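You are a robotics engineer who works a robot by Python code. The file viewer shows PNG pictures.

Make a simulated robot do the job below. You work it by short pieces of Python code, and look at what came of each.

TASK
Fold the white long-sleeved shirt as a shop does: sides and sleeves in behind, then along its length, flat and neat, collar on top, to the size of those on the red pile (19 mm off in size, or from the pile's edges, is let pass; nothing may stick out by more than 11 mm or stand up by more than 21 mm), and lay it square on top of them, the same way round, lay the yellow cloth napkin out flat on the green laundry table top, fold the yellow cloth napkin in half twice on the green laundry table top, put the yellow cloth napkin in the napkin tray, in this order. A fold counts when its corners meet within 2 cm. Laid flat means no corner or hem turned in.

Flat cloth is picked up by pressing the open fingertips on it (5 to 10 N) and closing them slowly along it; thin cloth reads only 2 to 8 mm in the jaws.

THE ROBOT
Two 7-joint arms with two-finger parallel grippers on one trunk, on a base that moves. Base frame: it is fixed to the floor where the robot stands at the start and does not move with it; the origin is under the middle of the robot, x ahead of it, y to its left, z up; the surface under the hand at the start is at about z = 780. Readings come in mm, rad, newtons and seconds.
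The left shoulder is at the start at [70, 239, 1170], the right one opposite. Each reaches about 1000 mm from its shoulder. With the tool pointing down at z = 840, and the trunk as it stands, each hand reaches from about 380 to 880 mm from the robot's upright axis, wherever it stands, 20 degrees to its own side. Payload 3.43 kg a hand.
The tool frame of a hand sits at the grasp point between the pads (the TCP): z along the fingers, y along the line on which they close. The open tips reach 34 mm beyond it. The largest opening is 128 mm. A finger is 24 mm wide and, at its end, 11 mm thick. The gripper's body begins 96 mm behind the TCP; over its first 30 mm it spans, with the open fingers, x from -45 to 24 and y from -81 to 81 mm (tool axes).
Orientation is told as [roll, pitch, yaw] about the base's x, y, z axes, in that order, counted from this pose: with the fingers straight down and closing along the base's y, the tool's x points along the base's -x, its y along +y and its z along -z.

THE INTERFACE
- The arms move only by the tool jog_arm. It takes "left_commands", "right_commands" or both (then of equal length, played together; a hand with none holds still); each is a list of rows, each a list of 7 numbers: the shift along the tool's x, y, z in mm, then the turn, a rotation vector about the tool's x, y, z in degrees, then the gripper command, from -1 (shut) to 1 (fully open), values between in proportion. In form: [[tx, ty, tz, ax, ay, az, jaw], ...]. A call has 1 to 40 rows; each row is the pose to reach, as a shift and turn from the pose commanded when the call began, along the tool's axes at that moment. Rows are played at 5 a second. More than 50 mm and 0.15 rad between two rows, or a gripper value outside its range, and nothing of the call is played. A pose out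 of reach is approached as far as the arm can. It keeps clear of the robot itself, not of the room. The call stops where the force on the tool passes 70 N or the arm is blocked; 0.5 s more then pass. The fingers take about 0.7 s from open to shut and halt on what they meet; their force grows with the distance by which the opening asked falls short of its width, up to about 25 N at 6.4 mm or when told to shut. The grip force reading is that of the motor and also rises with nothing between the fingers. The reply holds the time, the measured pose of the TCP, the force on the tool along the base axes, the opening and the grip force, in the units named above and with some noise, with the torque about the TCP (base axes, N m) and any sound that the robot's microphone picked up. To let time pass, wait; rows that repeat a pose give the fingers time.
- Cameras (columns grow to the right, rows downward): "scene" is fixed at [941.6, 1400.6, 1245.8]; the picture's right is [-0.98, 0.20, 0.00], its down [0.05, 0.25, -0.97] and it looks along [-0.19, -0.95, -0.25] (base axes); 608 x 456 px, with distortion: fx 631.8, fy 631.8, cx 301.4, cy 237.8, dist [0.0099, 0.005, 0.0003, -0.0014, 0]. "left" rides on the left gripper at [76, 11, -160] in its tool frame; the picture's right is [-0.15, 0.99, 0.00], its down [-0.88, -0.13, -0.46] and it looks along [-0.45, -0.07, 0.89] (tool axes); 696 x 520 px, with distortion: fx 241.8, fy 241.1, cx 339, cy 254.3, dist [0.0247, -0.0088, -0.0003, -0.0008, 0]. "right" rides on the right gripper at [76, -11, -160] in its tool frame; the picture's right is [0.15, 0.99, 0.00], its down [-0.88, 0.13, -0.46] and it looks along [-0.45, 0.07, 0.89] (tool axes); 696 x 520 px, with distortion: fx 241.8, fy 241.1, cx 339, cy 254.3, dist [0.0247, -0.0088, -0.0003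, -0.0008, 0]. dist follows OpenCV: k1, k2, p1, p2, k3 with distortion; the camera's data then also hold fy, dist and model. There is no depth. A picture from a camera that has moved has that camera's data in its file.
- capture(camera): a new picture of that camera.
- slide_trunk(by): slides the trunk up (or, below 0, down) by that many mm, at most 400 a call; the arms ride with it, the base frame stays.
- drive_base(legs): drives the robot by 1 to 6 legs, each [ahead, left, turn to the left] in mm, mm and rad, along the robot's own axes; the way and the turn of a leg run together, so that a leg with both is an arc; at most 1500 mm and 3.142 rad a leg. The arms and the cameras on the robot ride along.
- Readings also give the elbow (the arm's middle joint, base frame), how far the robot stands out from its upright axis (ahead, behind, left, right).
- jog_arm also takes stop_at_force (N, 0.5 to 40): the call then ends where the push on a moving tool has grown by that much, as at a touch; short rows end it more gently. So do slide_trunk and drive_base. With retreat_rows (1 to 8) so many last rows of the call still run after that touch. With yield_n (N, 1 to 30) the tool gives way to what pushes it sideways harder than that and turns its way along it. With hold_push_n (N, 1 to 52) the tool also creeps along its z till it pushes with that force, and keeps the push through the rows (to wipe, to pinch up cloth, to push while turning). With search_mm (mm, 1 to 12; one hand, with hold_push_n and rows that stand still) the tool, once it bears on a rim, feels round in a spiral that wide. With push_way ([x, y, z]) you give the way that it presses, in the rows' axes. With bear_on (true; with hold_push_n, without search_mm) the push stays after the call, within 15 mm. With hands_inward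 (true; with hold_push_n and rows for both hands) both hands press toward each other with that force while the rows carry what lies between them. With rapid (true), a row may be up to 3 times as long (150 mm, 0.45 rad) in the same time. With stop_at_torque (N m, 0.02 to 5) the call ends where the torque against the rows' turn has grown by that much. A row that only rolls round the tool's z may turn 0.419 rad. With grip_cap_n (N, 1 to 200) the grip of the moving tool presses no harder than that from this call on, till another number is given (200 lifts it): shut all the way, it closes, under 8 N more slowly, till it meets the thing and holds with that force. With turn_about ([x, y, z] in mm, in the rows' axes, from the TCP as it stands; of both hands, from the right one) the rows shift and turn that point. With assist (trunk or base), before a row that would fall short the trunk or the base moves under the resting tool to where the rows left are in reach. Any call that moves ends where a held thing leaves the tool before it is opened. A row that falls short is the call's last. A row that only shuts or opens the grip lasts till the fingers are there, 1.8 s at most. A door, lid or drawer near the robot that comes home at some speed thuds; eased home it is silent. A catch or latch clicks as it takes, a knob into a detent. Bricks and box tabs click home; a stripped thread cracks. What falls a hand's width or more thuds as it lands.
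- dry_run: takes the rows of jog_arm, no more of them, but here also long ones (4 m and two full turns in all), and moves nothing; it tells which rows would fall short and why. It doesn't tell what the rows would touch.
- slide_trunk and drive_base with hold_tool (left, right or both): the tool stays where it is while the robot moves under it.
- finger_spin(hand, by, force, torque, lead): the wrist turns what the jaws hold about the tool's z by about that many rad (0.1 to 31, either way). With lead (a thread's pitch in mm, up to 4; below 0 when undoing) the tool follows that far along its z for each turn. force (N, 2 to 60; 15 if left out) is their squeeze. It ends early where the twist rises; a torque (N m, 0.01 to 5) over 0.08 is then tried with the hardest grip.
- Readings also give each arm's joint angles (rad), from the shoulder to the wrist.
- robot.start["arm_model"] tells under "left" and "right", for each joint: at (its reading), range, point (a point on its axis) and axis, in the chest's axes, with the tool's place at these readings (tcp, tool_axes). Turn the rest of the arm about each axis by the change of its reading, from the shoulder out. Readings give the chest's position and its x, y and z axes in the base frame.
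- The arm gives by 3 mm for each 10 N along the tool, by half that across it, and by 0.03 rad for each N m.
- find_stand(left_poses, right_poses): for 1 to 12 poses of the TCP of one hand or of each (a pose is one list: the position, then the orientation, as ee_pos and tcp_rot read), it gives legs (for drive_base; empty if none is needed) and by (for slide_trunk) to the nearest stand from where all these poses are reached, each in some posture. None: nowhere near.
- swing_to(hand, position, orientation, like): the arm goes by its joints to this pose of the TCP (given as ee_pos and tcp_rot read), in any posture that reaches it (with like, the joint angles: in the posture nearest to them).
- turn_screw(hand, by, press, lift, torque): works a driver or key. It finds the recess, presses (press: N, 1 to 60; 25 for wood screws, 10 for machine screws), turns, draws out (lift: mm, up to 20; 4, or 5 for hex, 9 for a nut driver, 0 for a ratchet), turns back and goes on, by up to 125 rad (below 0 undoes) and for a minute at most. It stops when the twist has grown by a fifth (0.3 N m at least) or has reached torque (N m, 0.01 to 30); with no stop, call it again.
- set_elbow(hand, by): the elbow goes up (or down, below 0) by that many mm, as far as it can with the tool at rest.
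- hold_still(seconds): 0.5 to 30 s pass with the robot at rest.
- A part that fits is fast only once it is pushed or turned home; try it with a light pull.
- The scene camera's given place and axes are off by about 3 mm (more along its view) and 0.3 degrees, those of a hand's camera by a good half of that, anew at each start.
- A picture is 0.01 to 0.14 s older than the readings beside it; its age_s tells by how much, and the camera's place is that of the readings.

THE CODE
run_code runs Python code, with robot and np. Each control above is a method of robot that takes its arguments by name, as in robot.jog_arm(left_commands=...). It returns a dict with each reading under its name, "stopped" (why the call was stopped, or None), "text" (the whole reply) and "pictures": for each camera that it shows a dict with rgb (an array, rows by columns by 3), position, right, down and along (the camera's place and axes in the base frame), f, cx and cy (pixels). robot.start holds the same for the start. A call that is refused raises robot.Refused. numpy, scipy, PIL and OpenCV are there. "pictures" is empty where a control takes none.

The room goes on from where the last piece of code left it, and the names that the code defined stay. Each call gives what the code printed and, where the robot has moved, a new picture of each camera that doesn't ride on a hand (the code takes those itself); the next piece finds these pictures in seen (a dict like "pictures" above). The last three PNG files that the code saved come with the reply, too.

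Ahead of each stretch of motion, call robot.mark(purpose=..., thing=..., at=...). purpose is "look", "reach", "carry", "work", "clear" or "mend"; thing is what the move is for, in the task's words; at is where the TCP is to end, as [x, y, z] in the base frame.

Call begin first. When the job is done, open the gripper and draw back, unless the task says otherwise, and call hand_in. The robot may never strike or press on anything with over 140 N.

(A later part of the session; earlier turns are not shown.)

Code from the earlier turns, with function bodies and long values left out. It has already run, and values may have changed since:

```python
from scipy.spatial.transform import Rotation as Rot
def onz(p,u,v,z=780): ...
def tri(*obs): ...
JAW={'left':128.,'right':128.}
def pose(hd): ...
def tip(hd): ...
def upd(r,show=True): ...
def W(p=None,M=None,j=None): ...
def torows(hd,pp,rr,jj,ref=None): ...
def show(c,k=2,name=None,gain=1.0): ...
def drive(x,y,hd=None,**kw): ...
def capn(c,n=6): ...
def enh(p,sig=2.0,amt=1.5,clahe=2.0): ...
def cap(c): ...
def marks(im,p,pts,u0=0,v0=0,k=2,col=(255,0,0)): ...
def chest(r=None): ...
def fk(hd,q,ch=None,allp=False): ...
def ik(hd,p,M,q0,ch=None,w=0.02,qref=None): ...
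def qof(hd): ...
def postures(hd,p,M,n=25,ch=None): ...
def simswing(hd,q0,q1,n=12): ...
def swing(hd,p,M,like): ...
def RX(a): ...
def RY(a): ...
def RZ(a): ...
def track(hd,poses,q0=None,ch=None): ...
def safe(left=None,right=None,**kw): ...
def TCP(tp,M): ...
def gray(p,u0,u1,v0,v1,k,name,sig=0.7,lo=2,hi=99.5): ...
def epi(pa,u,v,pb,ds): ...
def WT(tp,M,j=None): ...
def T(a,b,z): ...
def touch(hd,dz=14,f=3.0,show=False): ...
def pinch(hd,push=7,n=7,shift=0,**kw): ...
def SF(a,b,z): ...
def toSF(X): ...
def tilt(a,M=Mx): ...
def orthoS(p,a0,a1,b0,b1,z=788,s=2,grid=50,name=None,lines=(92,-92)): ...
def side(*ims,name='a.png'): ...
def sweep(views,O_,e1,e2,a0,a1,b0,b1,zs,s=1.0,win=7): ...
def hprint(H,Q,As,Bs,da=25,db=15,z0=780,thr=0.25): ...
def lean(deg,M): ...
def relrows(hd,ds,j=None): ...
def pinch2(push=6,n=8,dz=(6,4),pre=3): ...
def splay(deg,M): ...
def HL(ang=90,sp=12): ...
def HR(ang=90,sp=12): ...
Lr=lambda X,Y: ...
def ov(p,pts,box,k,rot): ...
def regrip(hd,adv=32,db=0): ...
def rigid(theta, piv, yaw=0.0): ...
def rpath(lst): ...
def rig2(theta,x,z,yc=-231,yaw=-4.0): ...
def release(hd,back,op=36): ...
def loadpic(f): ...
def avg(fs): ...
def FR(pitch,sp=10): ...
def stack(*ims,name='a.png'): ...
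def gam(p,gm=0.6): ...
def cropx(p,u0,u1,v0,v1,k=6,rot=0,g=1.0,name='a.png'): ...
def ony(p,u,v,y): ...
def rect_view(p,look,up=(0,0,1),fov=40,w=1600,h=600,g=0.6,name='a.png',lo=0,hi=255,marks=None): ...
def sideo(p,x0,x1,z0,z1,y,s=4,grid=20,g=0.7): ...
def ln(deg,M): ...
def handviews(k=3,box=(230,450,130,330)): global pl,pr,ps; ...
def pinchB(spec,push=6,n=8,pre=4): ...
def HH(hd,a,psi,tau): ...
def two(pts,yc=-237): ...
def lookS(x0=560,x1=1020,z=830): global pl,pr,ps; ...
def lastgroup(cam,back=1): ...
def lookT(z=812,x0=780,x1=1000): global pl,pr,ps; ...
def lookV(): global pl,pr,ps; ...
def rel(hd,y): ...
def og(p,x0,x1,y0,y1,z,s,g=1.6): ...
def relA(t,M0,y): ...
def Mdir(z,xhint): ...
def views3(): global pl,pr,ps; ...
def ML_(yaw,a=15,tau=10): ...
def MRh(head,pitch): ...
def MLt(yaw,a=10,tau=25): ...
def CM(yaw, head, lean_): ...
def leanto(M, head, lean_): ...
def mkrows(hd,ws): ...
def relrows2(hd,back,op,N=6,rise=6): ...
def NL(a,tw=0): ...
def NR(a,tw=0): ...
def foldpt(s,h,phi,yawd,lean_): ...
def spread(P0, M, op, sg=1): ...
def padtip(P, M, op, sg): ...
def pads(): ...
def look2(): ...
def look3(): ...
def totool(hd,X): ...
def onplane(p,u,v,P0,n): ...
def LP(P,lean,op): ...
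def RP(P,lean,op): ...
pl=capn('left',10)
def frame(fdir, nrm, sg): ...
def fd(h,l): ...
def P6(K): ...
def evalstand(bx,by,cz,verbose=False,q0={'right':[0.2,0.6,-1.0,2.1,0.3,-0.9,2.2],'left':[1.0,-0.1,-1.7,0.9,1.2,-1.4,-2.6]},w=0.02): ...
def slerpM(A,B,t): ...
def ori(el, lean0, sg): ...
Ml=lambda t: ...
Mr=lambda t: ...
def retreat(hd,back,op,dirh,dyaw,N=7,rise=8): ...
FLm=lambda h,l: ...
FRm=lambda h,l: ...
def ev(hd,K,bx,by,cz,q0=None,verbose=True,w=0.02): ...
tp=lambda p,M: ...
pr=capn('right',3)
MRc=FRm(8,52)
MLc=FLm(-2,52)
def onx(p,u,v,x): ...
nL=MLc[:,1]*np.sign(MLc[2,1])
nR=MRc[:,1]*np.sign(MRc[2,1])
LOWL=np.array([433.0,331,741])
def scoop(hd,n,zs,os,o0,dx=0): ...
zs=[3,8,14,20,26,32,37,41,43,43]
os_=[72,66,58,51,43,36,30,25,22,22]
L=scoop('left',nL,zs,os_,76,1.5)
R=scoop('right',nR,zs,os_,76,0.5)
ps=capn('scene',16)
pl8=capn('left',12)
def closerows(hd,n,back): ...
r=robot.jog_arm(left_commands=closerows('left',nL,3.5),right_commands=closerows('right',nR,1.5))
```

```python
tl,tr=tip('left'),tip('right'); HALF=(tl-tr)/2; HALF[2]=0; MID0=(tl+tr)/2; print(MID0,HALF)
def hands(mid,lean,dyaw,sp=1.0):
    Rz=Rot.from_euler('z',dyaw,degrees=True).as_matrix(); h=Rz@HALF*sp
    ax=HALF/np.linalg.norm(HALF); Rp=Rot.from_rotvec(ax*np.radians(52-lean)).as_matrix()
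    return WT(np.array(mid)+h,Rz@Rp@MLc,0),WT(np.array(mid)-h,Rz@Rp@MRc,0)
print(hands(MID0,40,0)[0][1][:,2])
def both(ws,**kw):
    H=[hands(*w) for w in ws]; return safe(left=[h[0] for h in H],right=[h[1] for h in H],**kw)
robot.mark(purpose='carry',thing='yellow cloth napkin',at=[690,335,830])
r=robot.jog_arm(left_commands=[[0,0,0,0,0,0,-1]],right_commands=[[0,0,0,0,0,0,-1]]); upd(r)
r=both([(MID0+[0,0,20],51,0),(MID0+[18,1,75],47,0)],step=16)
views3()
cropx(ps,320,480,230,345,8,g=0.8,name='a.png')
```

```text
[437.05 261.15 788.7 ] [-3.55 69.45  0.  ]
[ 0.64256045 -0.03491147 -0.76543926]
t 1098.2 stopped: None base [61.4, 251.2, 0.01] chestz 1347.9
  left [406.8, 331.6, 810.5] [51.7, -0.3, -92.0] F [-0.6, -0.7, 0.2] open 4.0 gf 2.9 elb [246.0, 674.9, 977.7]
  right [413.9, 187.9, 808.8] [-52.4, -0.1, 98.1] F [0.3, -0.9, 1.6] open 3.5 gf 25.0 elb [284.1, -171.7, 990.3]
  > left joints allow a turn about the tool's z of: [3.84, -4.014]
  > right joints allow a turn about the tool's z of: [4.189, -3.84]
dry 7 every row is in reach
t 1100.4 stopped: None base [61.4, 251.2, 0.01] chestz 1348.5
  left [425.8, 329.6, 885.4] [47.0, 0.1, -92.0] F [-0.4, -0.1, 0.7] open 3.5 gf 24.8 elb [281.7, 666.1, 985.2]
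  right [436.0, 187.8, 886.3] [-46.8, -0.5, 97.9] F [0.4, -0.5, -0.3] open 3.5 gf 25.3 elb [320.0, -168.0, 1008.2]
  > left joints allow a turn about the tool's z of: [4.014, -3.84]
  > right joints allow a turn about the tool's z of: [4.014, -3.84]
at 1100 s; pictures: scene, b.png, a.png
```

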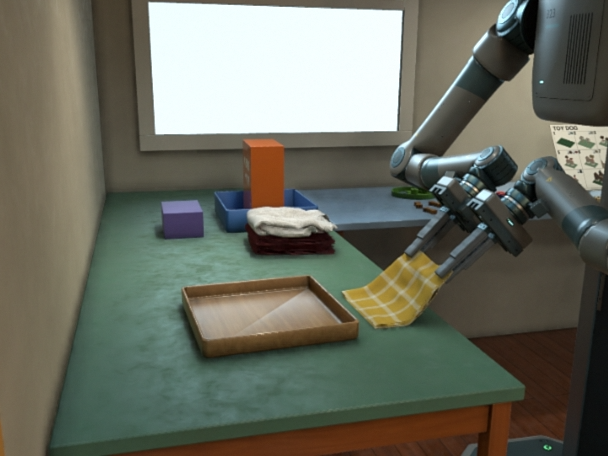

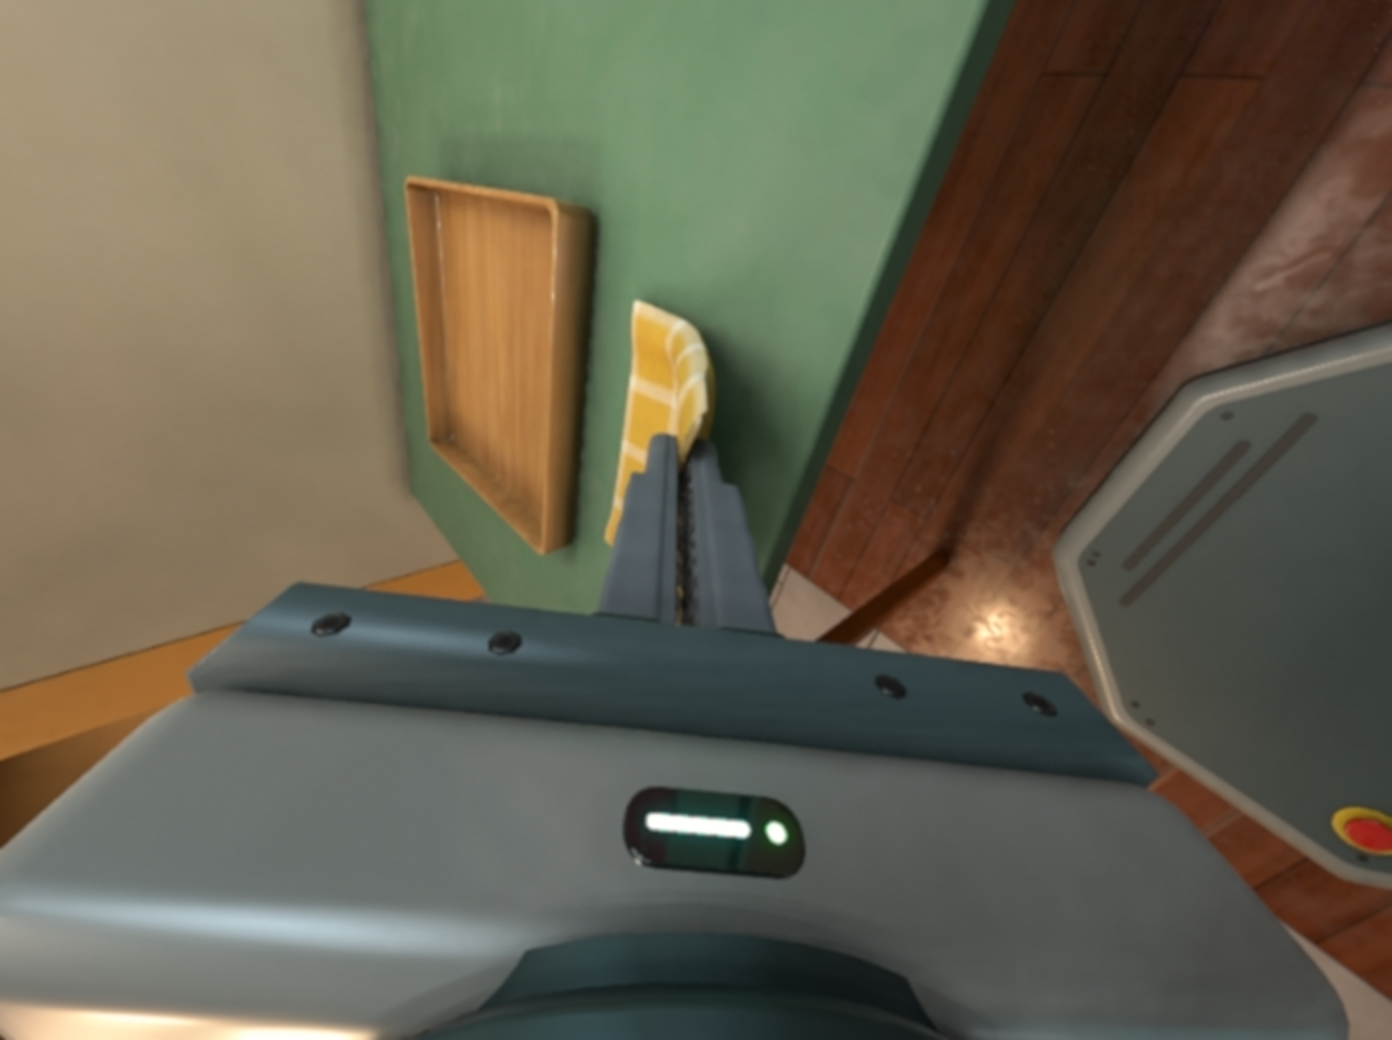

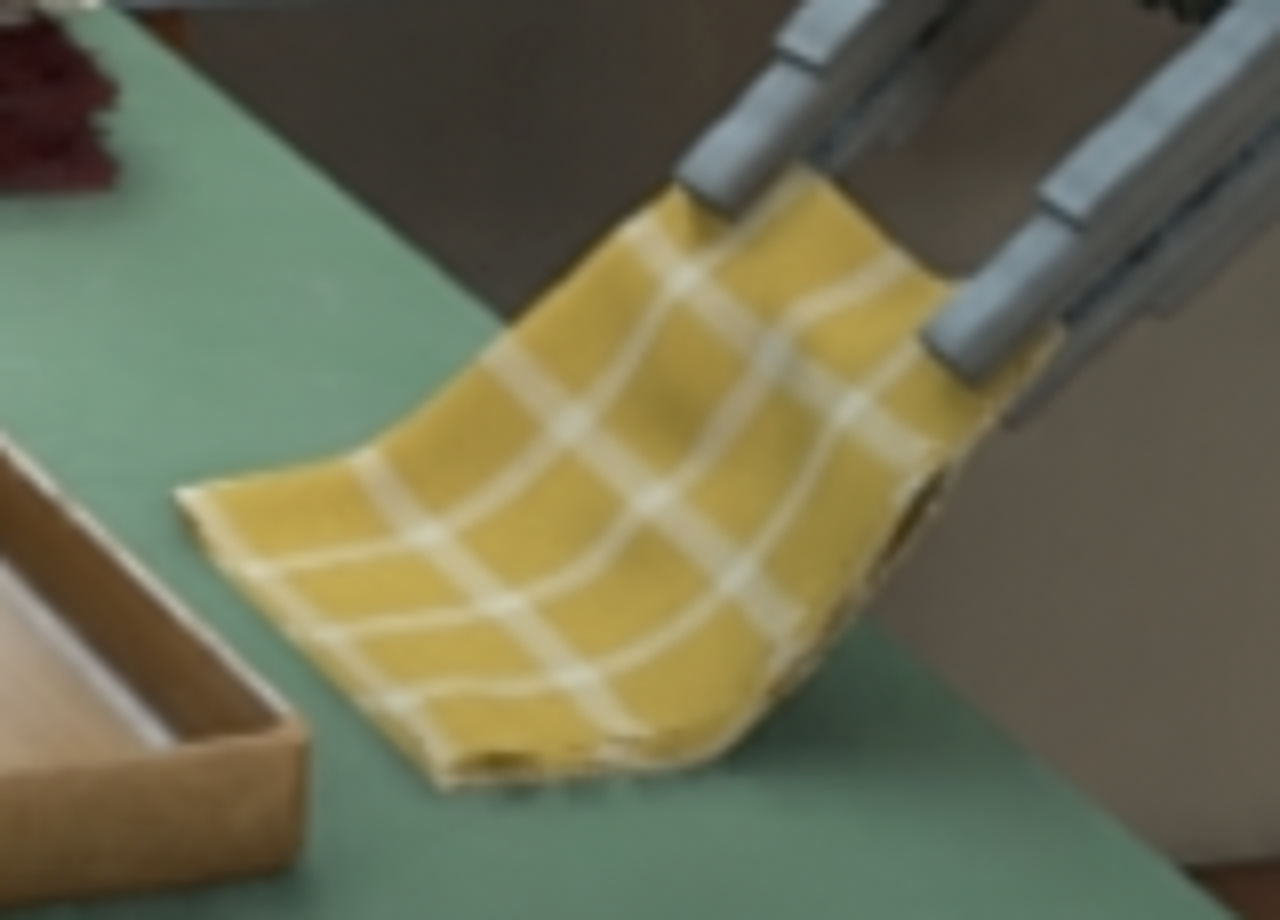

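```python
TU=np.array([np.cos(np.radians(6.3)),np.sin(np.radians(6.3)),0]); TV=np.array([-TU[1],TU[0],0]); TC=np.array([779,274,0.])
tm=lambda u,z,v=6.5: TC+TU*u+TV*v+[0,0,z]
ws=[((492,263,920),41,0.5),((540,265,975),36,1),((600,268,1012),33,1.5),((710,274,1020),32,2.5),(tm(55,1005),32,3)]
r=both(ws,step=26)
print(tip('left'),tip('right'))
views3()
cropx(ps,170,370,150,365,5,g=0.8,name='c.png')
```

```text
dry 19 every row is in reach
t 1104.7 stopped: None base [61.4, 251.2, 0.01] chestz 1348.7
  left [807.2, 359.7, 1035.3] [32.0, -2.0, -88.6] F [-0.6, -0.8, -0.2] open 3.5 gf 24.7 elb [493.8, 640.5, 1179.9]
  right [820.5, 215.0, 1036.1] [-32.4, -1.3, 100.6] F [0.4, 0.7, 0.3] open 3.4 gf 24.7 elb [508.3, -89.1, 1171.5]
  > left joints allow a turn about the tool's z of: [3.142, -3.84]
  > right joints allow a turn about the tool's z of: [3.491, -2.967]
[ 825.3  359.1 1006.5] [ 838.3  219.  1007.4]
at 1106 s; pictures: scene, a.png, b.png, c.png
```

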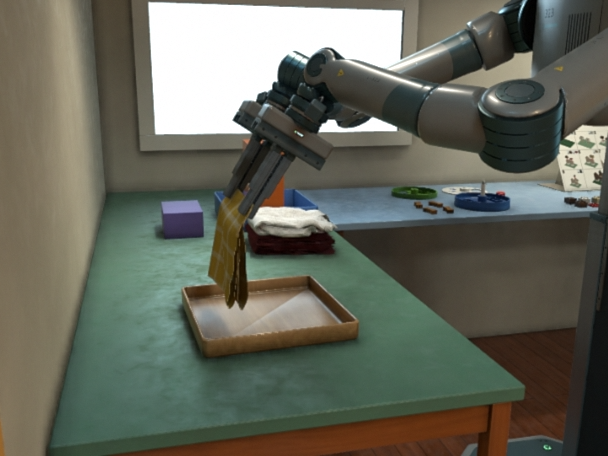

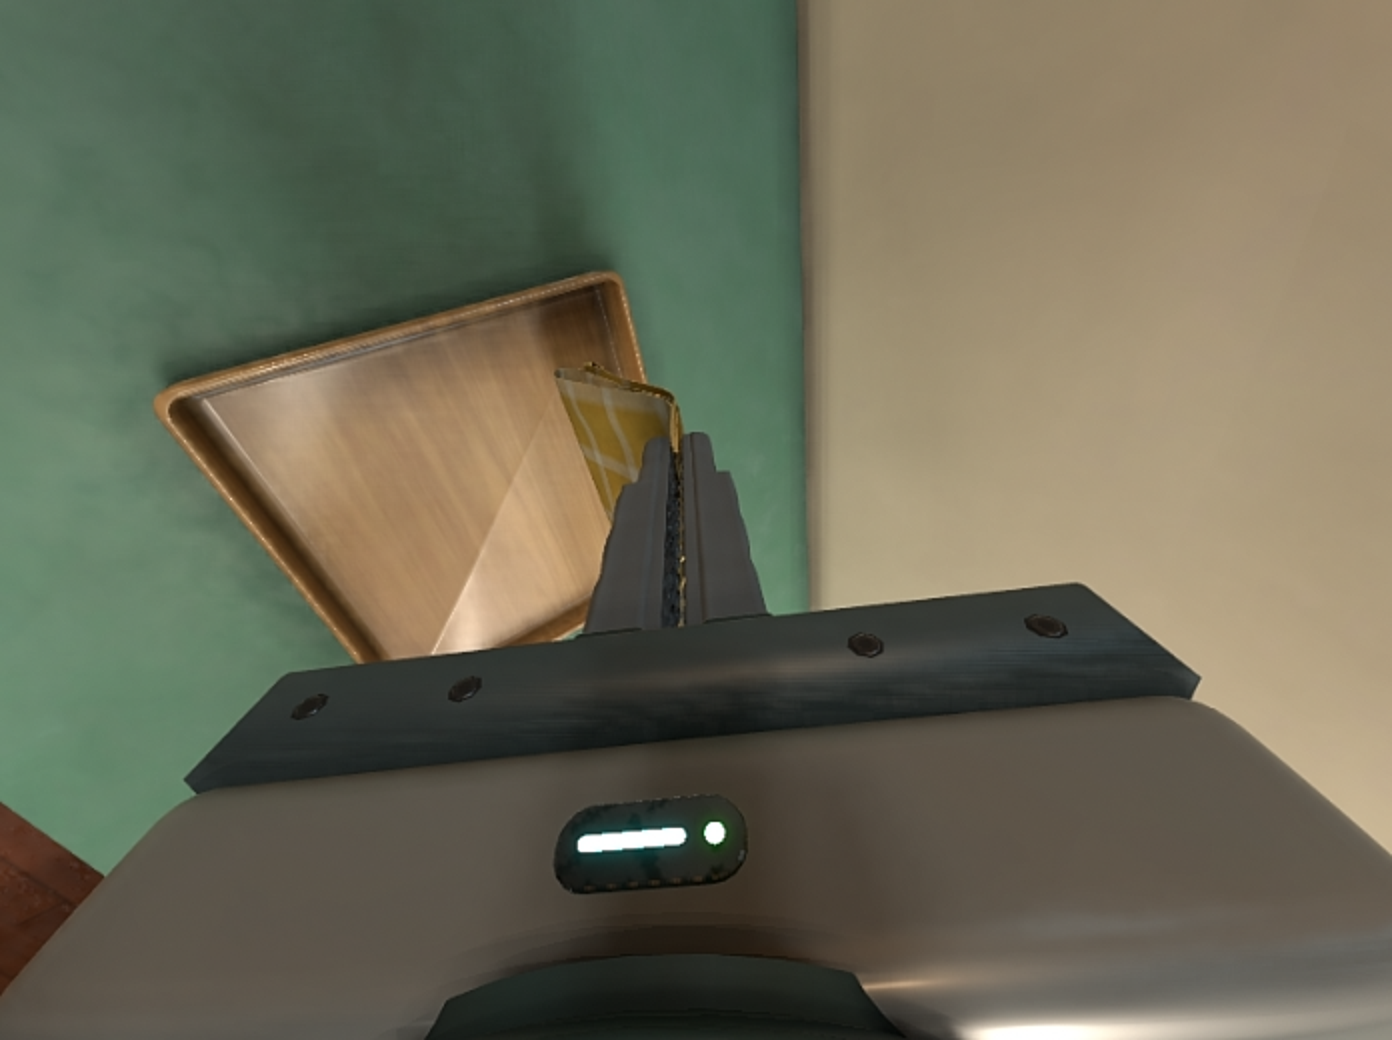

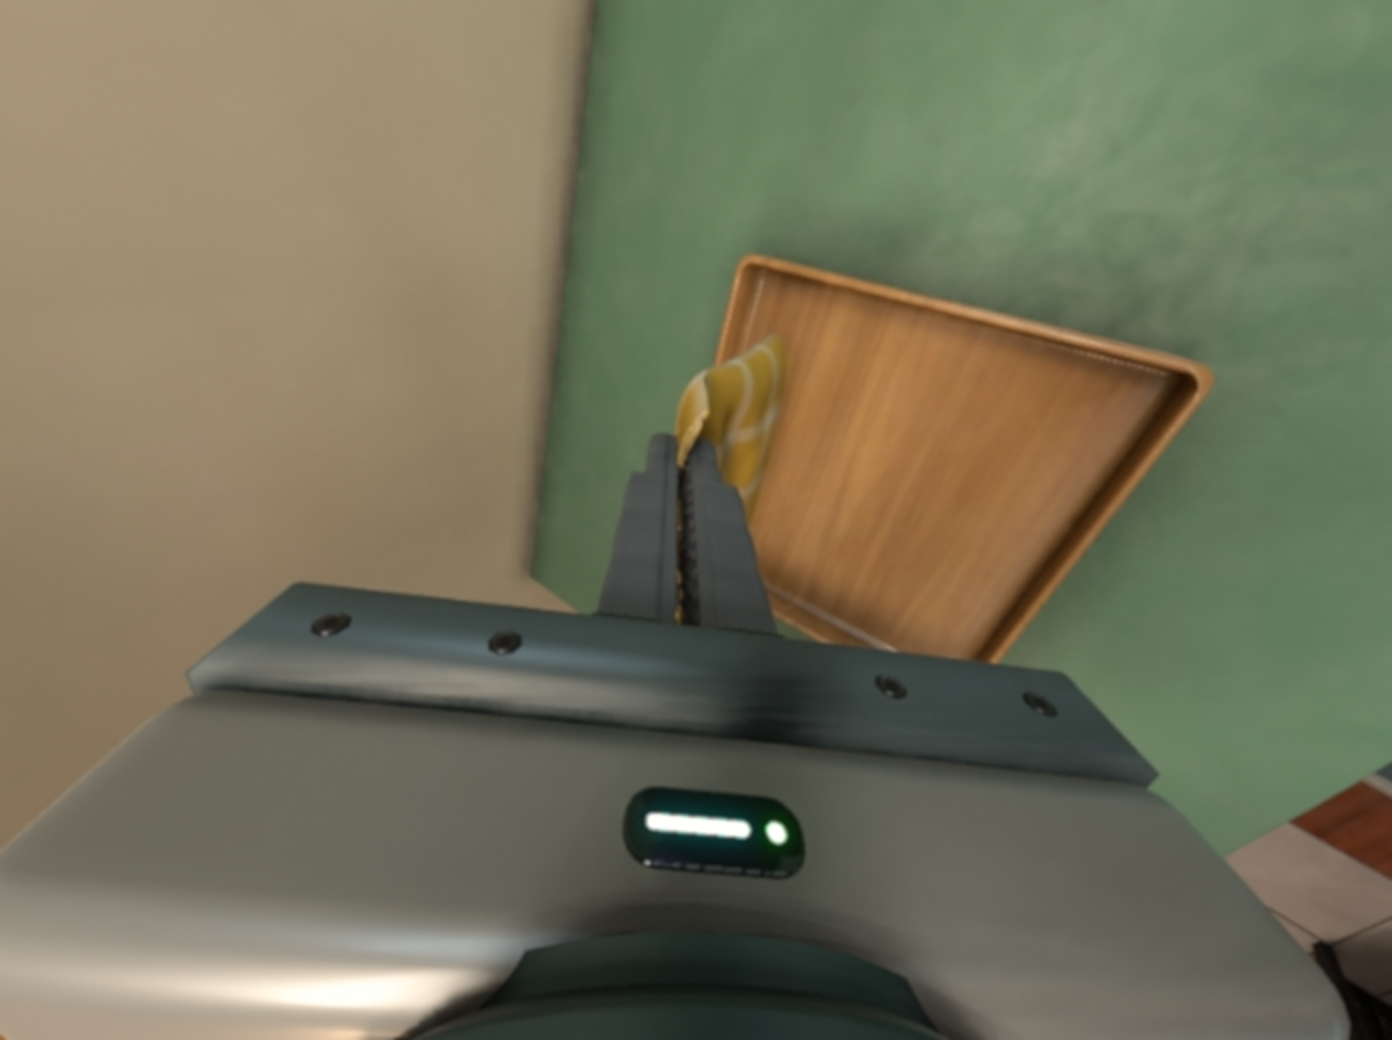

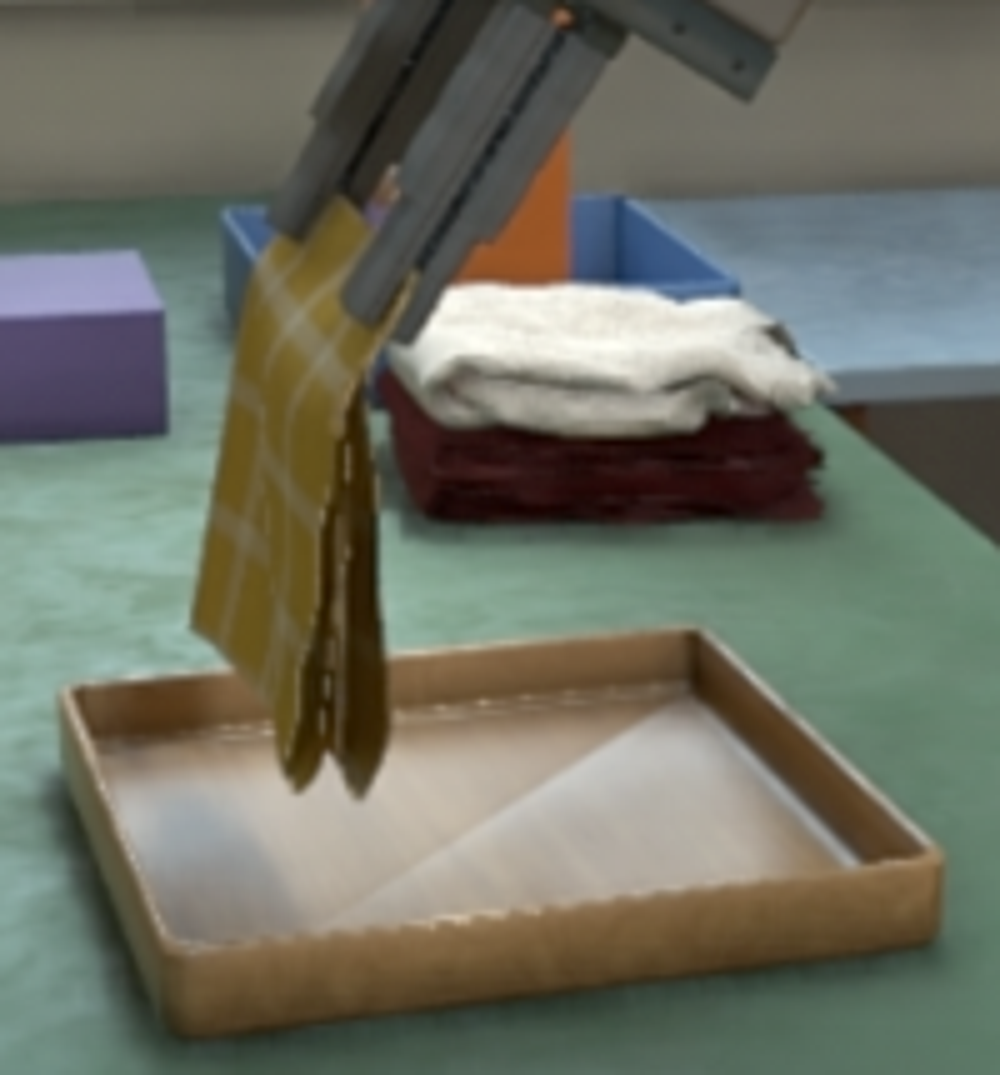

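```python
uvz=lambda X: np.round([(X-TC)@TU,(X-TC)@TV,X[2]],1)
for nm,o in [('front L',((ps,230,309),(pl,296,182))),('rear L',((ps,242,309.6),(pl,278,186))),('R',((ps,208.4,275.6),(pr,388,167)))]:
    X,e=tri(*o); print(nm,X,uvz(X),e)
for nm,p,uv in [('nl',pl,(81,200)),('fl',pl,(306,138)),('fr',pr,(374,131)),('nr',pr,(602,186))]:
    print(nm,uvz(onz(p,*uv,817)))
print(uvz(tip('left')),uvz(tip('right')))
```

```text
front L [855.2 376.5 852.8] [ 87.   93.5 852.8] [array([-0.1,  0. ]), array([-0.1,  0. ])]
rear L [832.6 375.2 848.8] [ 64.4  94.7 848.8] [array([1. , 0.4]), array([1.5, 0.1])]
R [876.2 185.  852.1] [ 86.8 -99.1 852.1] [array([2. , 0.6]), array([-2.6, -1.5])]
nl [-130.7  139.   817. ]
fl [134.4 138.8 817. ]
fr [ 131.2 -133.3  817. ]
nr [-129.7 -134.4  817. ]
[  55.4   79.5 1006.5] [  52.9  -61.2 1007.4]
at 1106 s; pictures: none, as the robot has not moved
```

```python
robot.mark(purpose='carry',thing='yellow cloth napkin',at=[675,333,824])
ws=[(tm(78,990,8),32,3),(tm(84,965,8),32,3),(tm(76,947,8),33,3),(tm(48,928,8),36,3),(tm(14,901,8),39,3),(tm(-38,850,8),43,3)]
r=both(ws,step=14)
print(uvz(tip('left')),uvz(tip('right')))
views3()
cropx(ps,170,370,230,365,6,g=0.8,name='c.png')
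```

```text
dry 18 every row is in reach
t 1109.9 stopped: None base [61.4, 251.2, 0.01] chestz 1348.5
  left [712.3, 345.7, 873.1] [43.3, -0.5, -89.0] F [0.7, -0.9, 0.5] open 3.5 gf 24.8 elb [414.6, 655.5, 1068.3]
  right [724.6, 202.1, 873.1] [-42.7, -1.1, 101.1] F [0.4, 0.7, -0.7] open 3.4 gf 24.8 elb [410.2, -129.2, 1054.7]
  > left joints allow a turn about the tool's z of: [3.84, -2.967]
  > right joints allow a turn about the tool's z of: [2.618, -3.665]
[-35.2  76.2 848.3] [-39.  -63.1 848.1]
at 1110 s; pictures: scene, a.png, b.png, c.png
```

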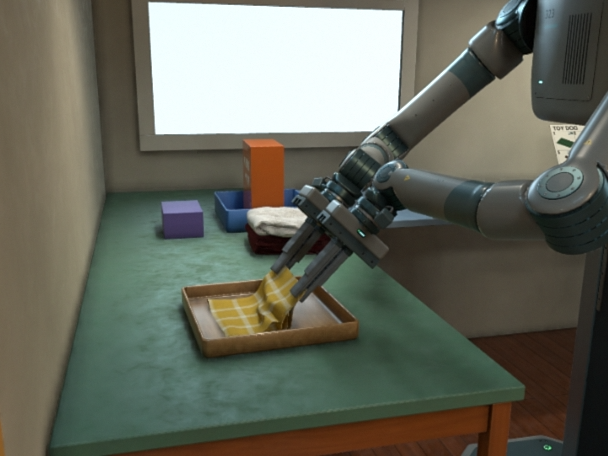

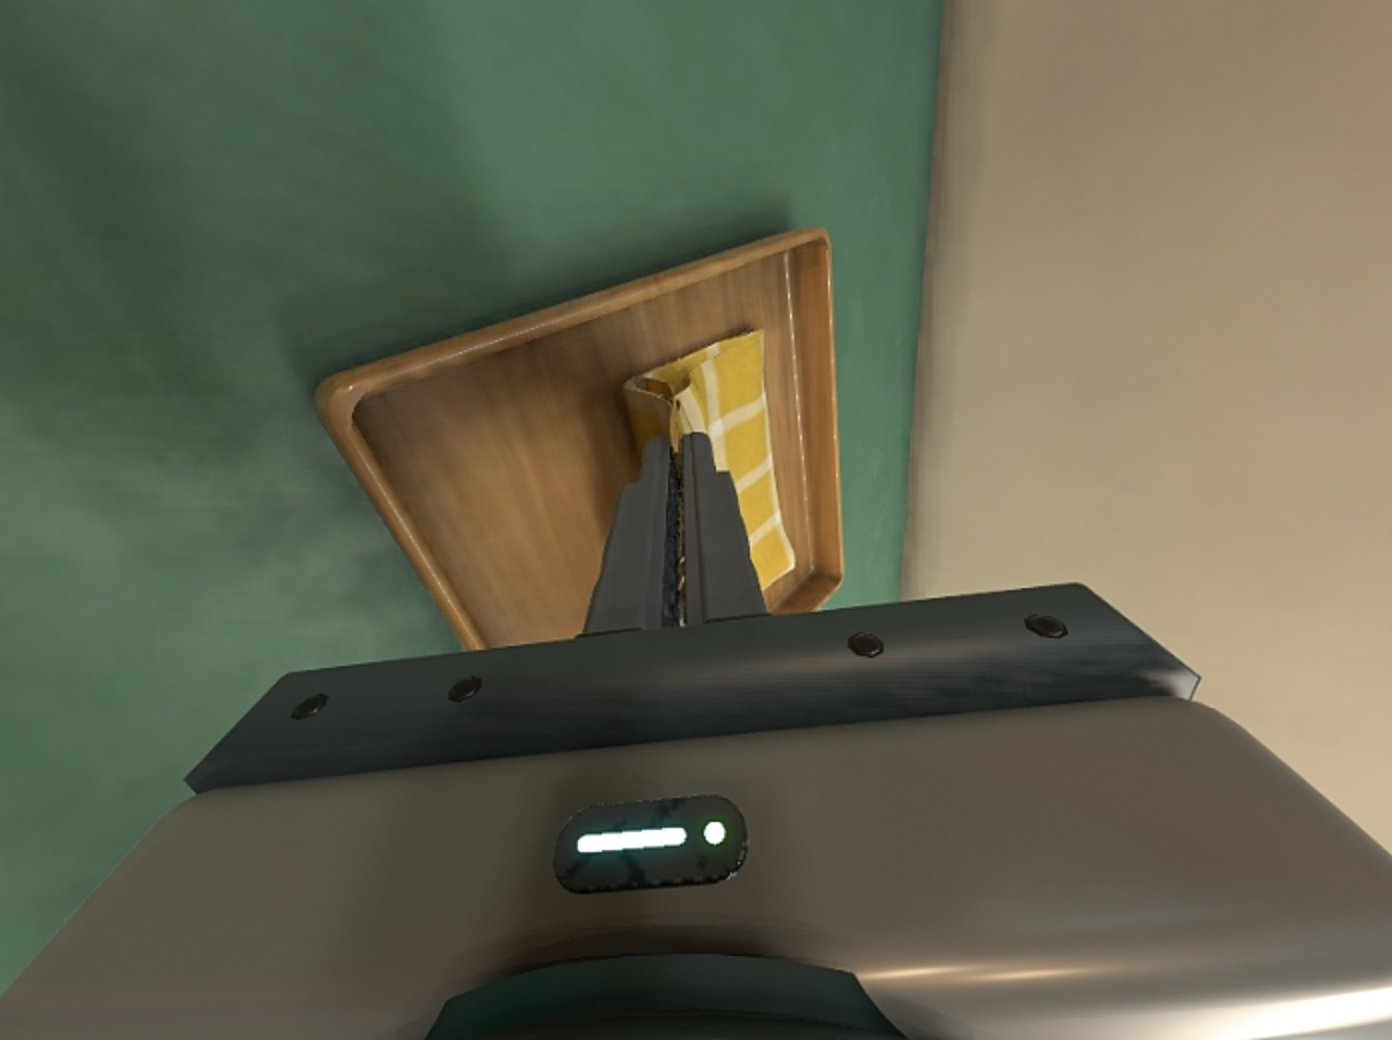

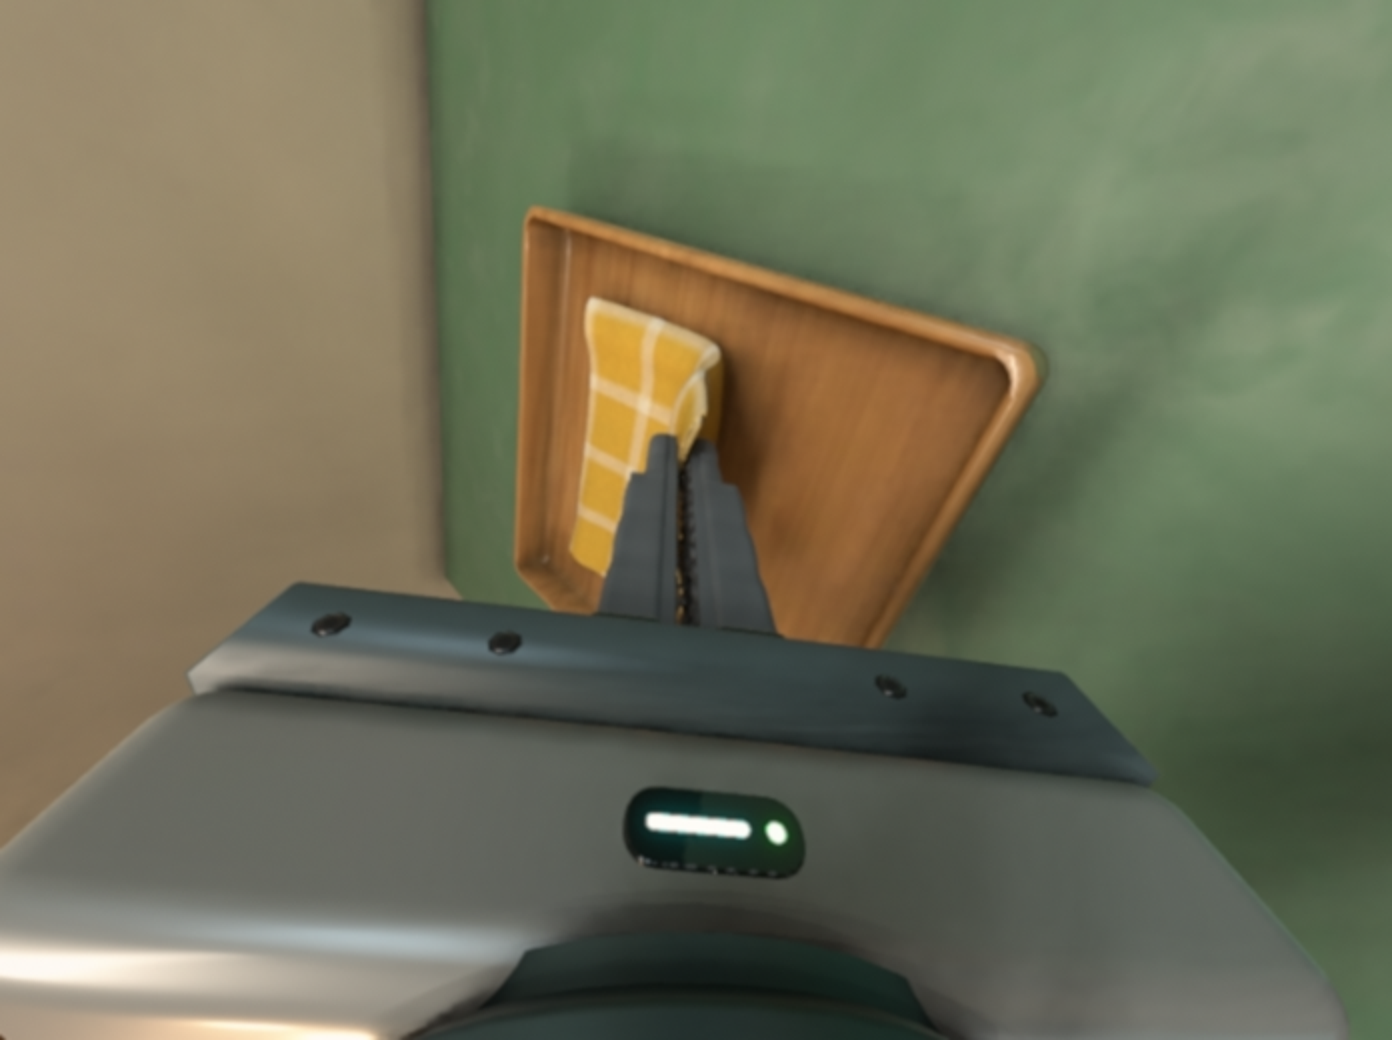

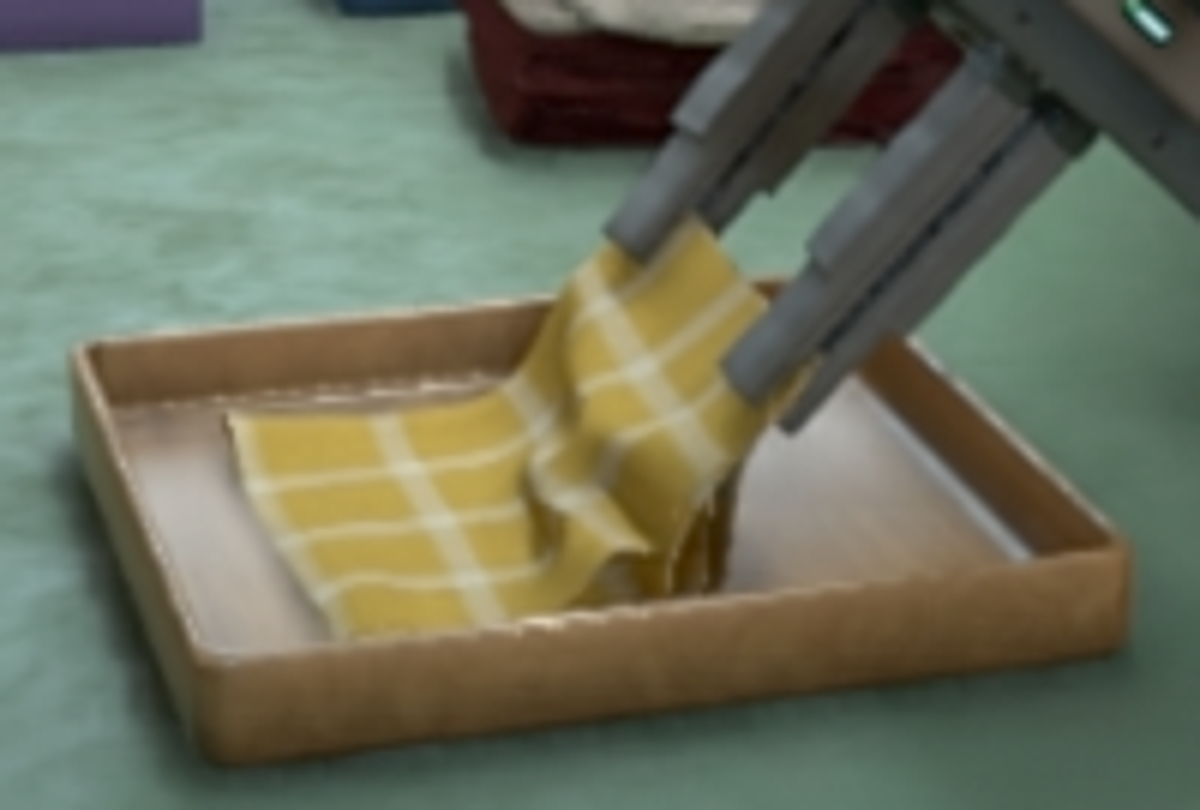

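```python
for nm,p,uv in [('farL',pl,(381.5,166)),('farR',pr,(295,149)),('farR by left',pl,(397,284)),('farL by right',pr,(285,275))]:
    print(nm,[uvz(onz(p,*uv,z)) for z in (789,793,799)])
cropx(pl,300,410,150,260,9,g=0.9,name='a.png')
cropx(pr,275,385,135,245,9,g=0.9,name='b.png')
```

```text
farL [array([104.,  90., 789.]), array([ 99.1,  91.4, 793. ]), array([ 91.8,  93.6, 799. ])]
farR [array([103.3, -96.5, 789. ]), array([ 98.4, -97.6, 793. ]), array([ 90.9, -99.2, 799. ])]
farR by left [array([ 108.8, -112.3,  789. ]), array([ 103.9, -107. ,  793. ]), array([ 96.4, -99.1, 799. ])]
farL by right [array([ 99.2,  99.6, 789. ]), array([ 94.4,  94.7, 793. ]), array([ 87. ,  87.6, 799. ])]
at 1110 s; pictures: a.png, b.png
```

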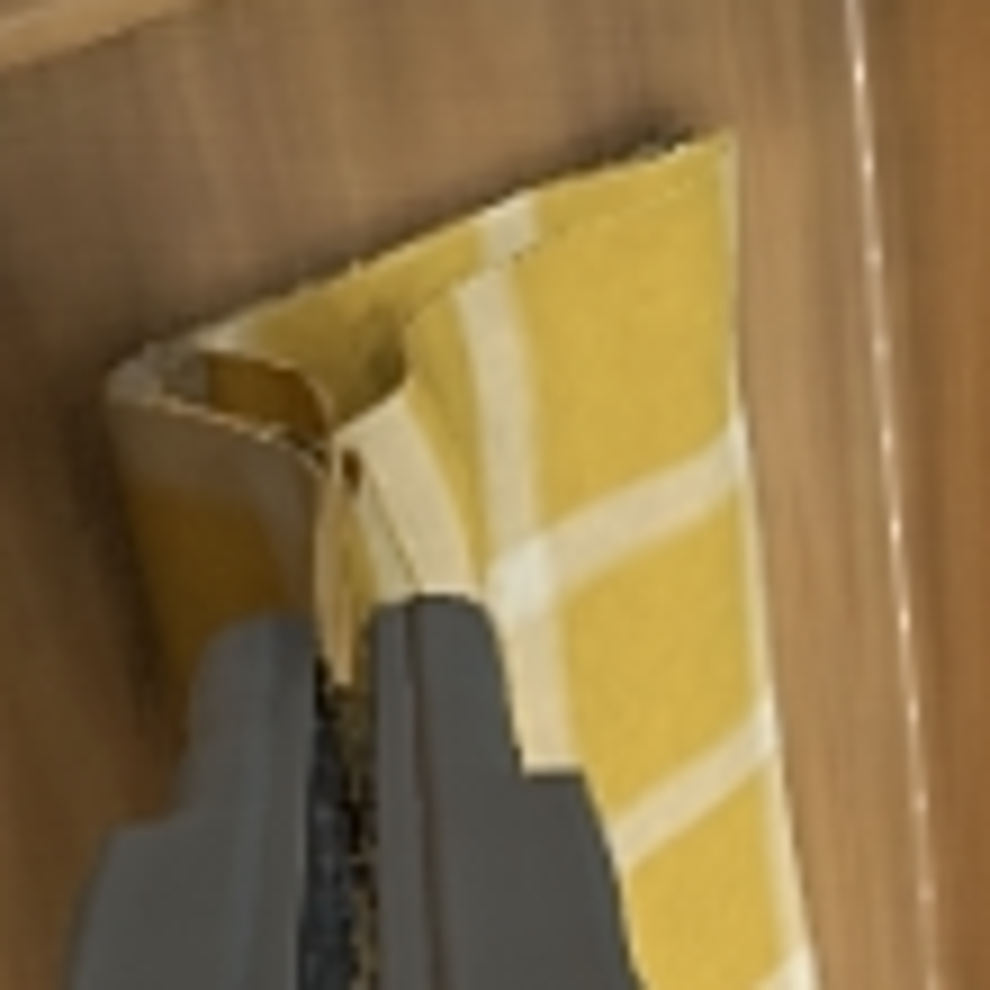

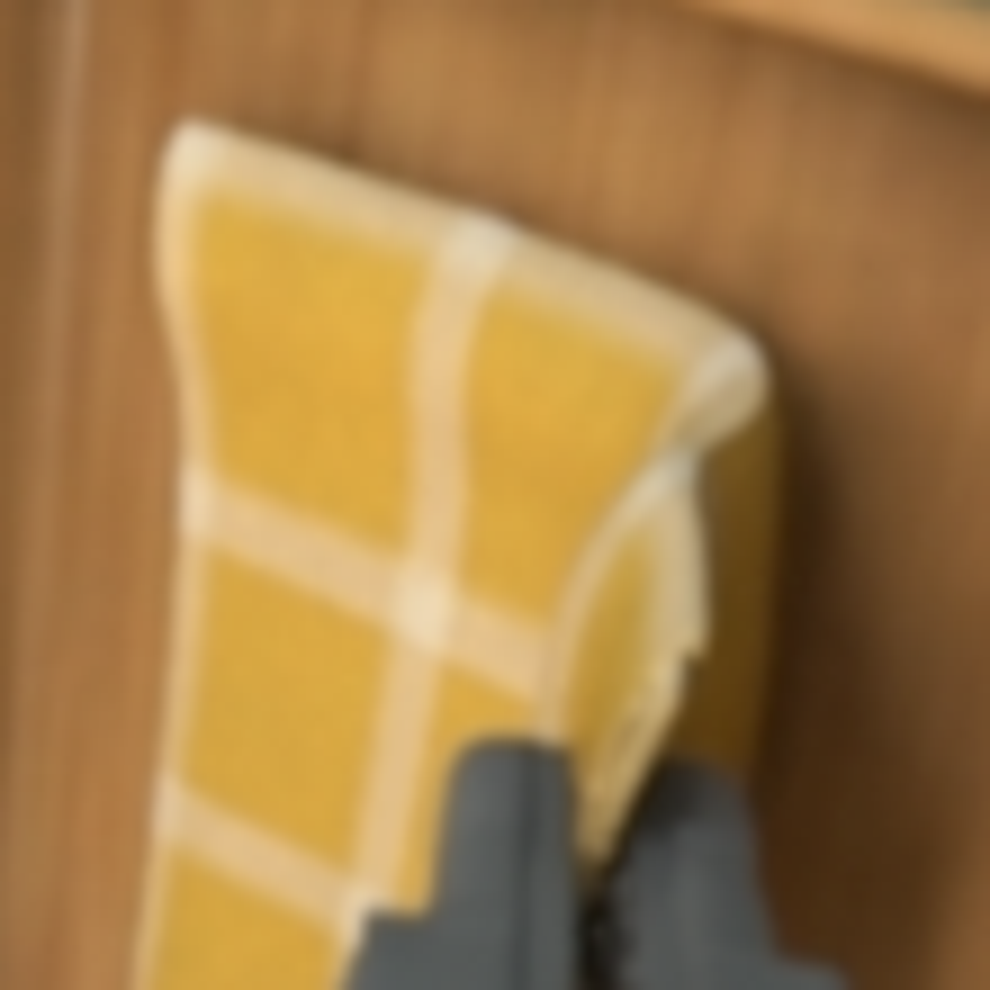

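```python
ws=[(tm(-60,830,8),44,3),(tm(-72,813,8),44,3),(tm(-78,802,8),44,3)]
r=both(ws,step=12)
print(uvz(tip('left')),uvz(tip('right')))
views3()
cropx(ps,170,370,230,365,6,g=0.8,name='c.png')
```

```text
dry 7 every row is in reach
t 1112.0 stopped: None base [61.4, 251.2, 0.01] chestz 1348.5
  left [669.4, 342.3, 827.5] [43.9, -0.7, -89.0] F [0.8, 0.1, 0.9] open 3.5 gf 25.2 elb [381.6, 653.8, 1039.6]
  right [683.9, 200.7, 826.7] [-44.1, -0.5, 101.0] F [0.3, 0.3, 0.7] open 3.4 gf 25.1 elb [376.6, -137.3, 1026.3]
  > left joints allow a turn about the tool's z of: [3.84, -2.967]
  > right joints allow a turn about the tool's z of: [2.618, -3.84]
[-78.   77.4 803. ] [-79.  -60.3 802.3]
at 1112 s; pictures: scene, a.png, b.png, c.png
```

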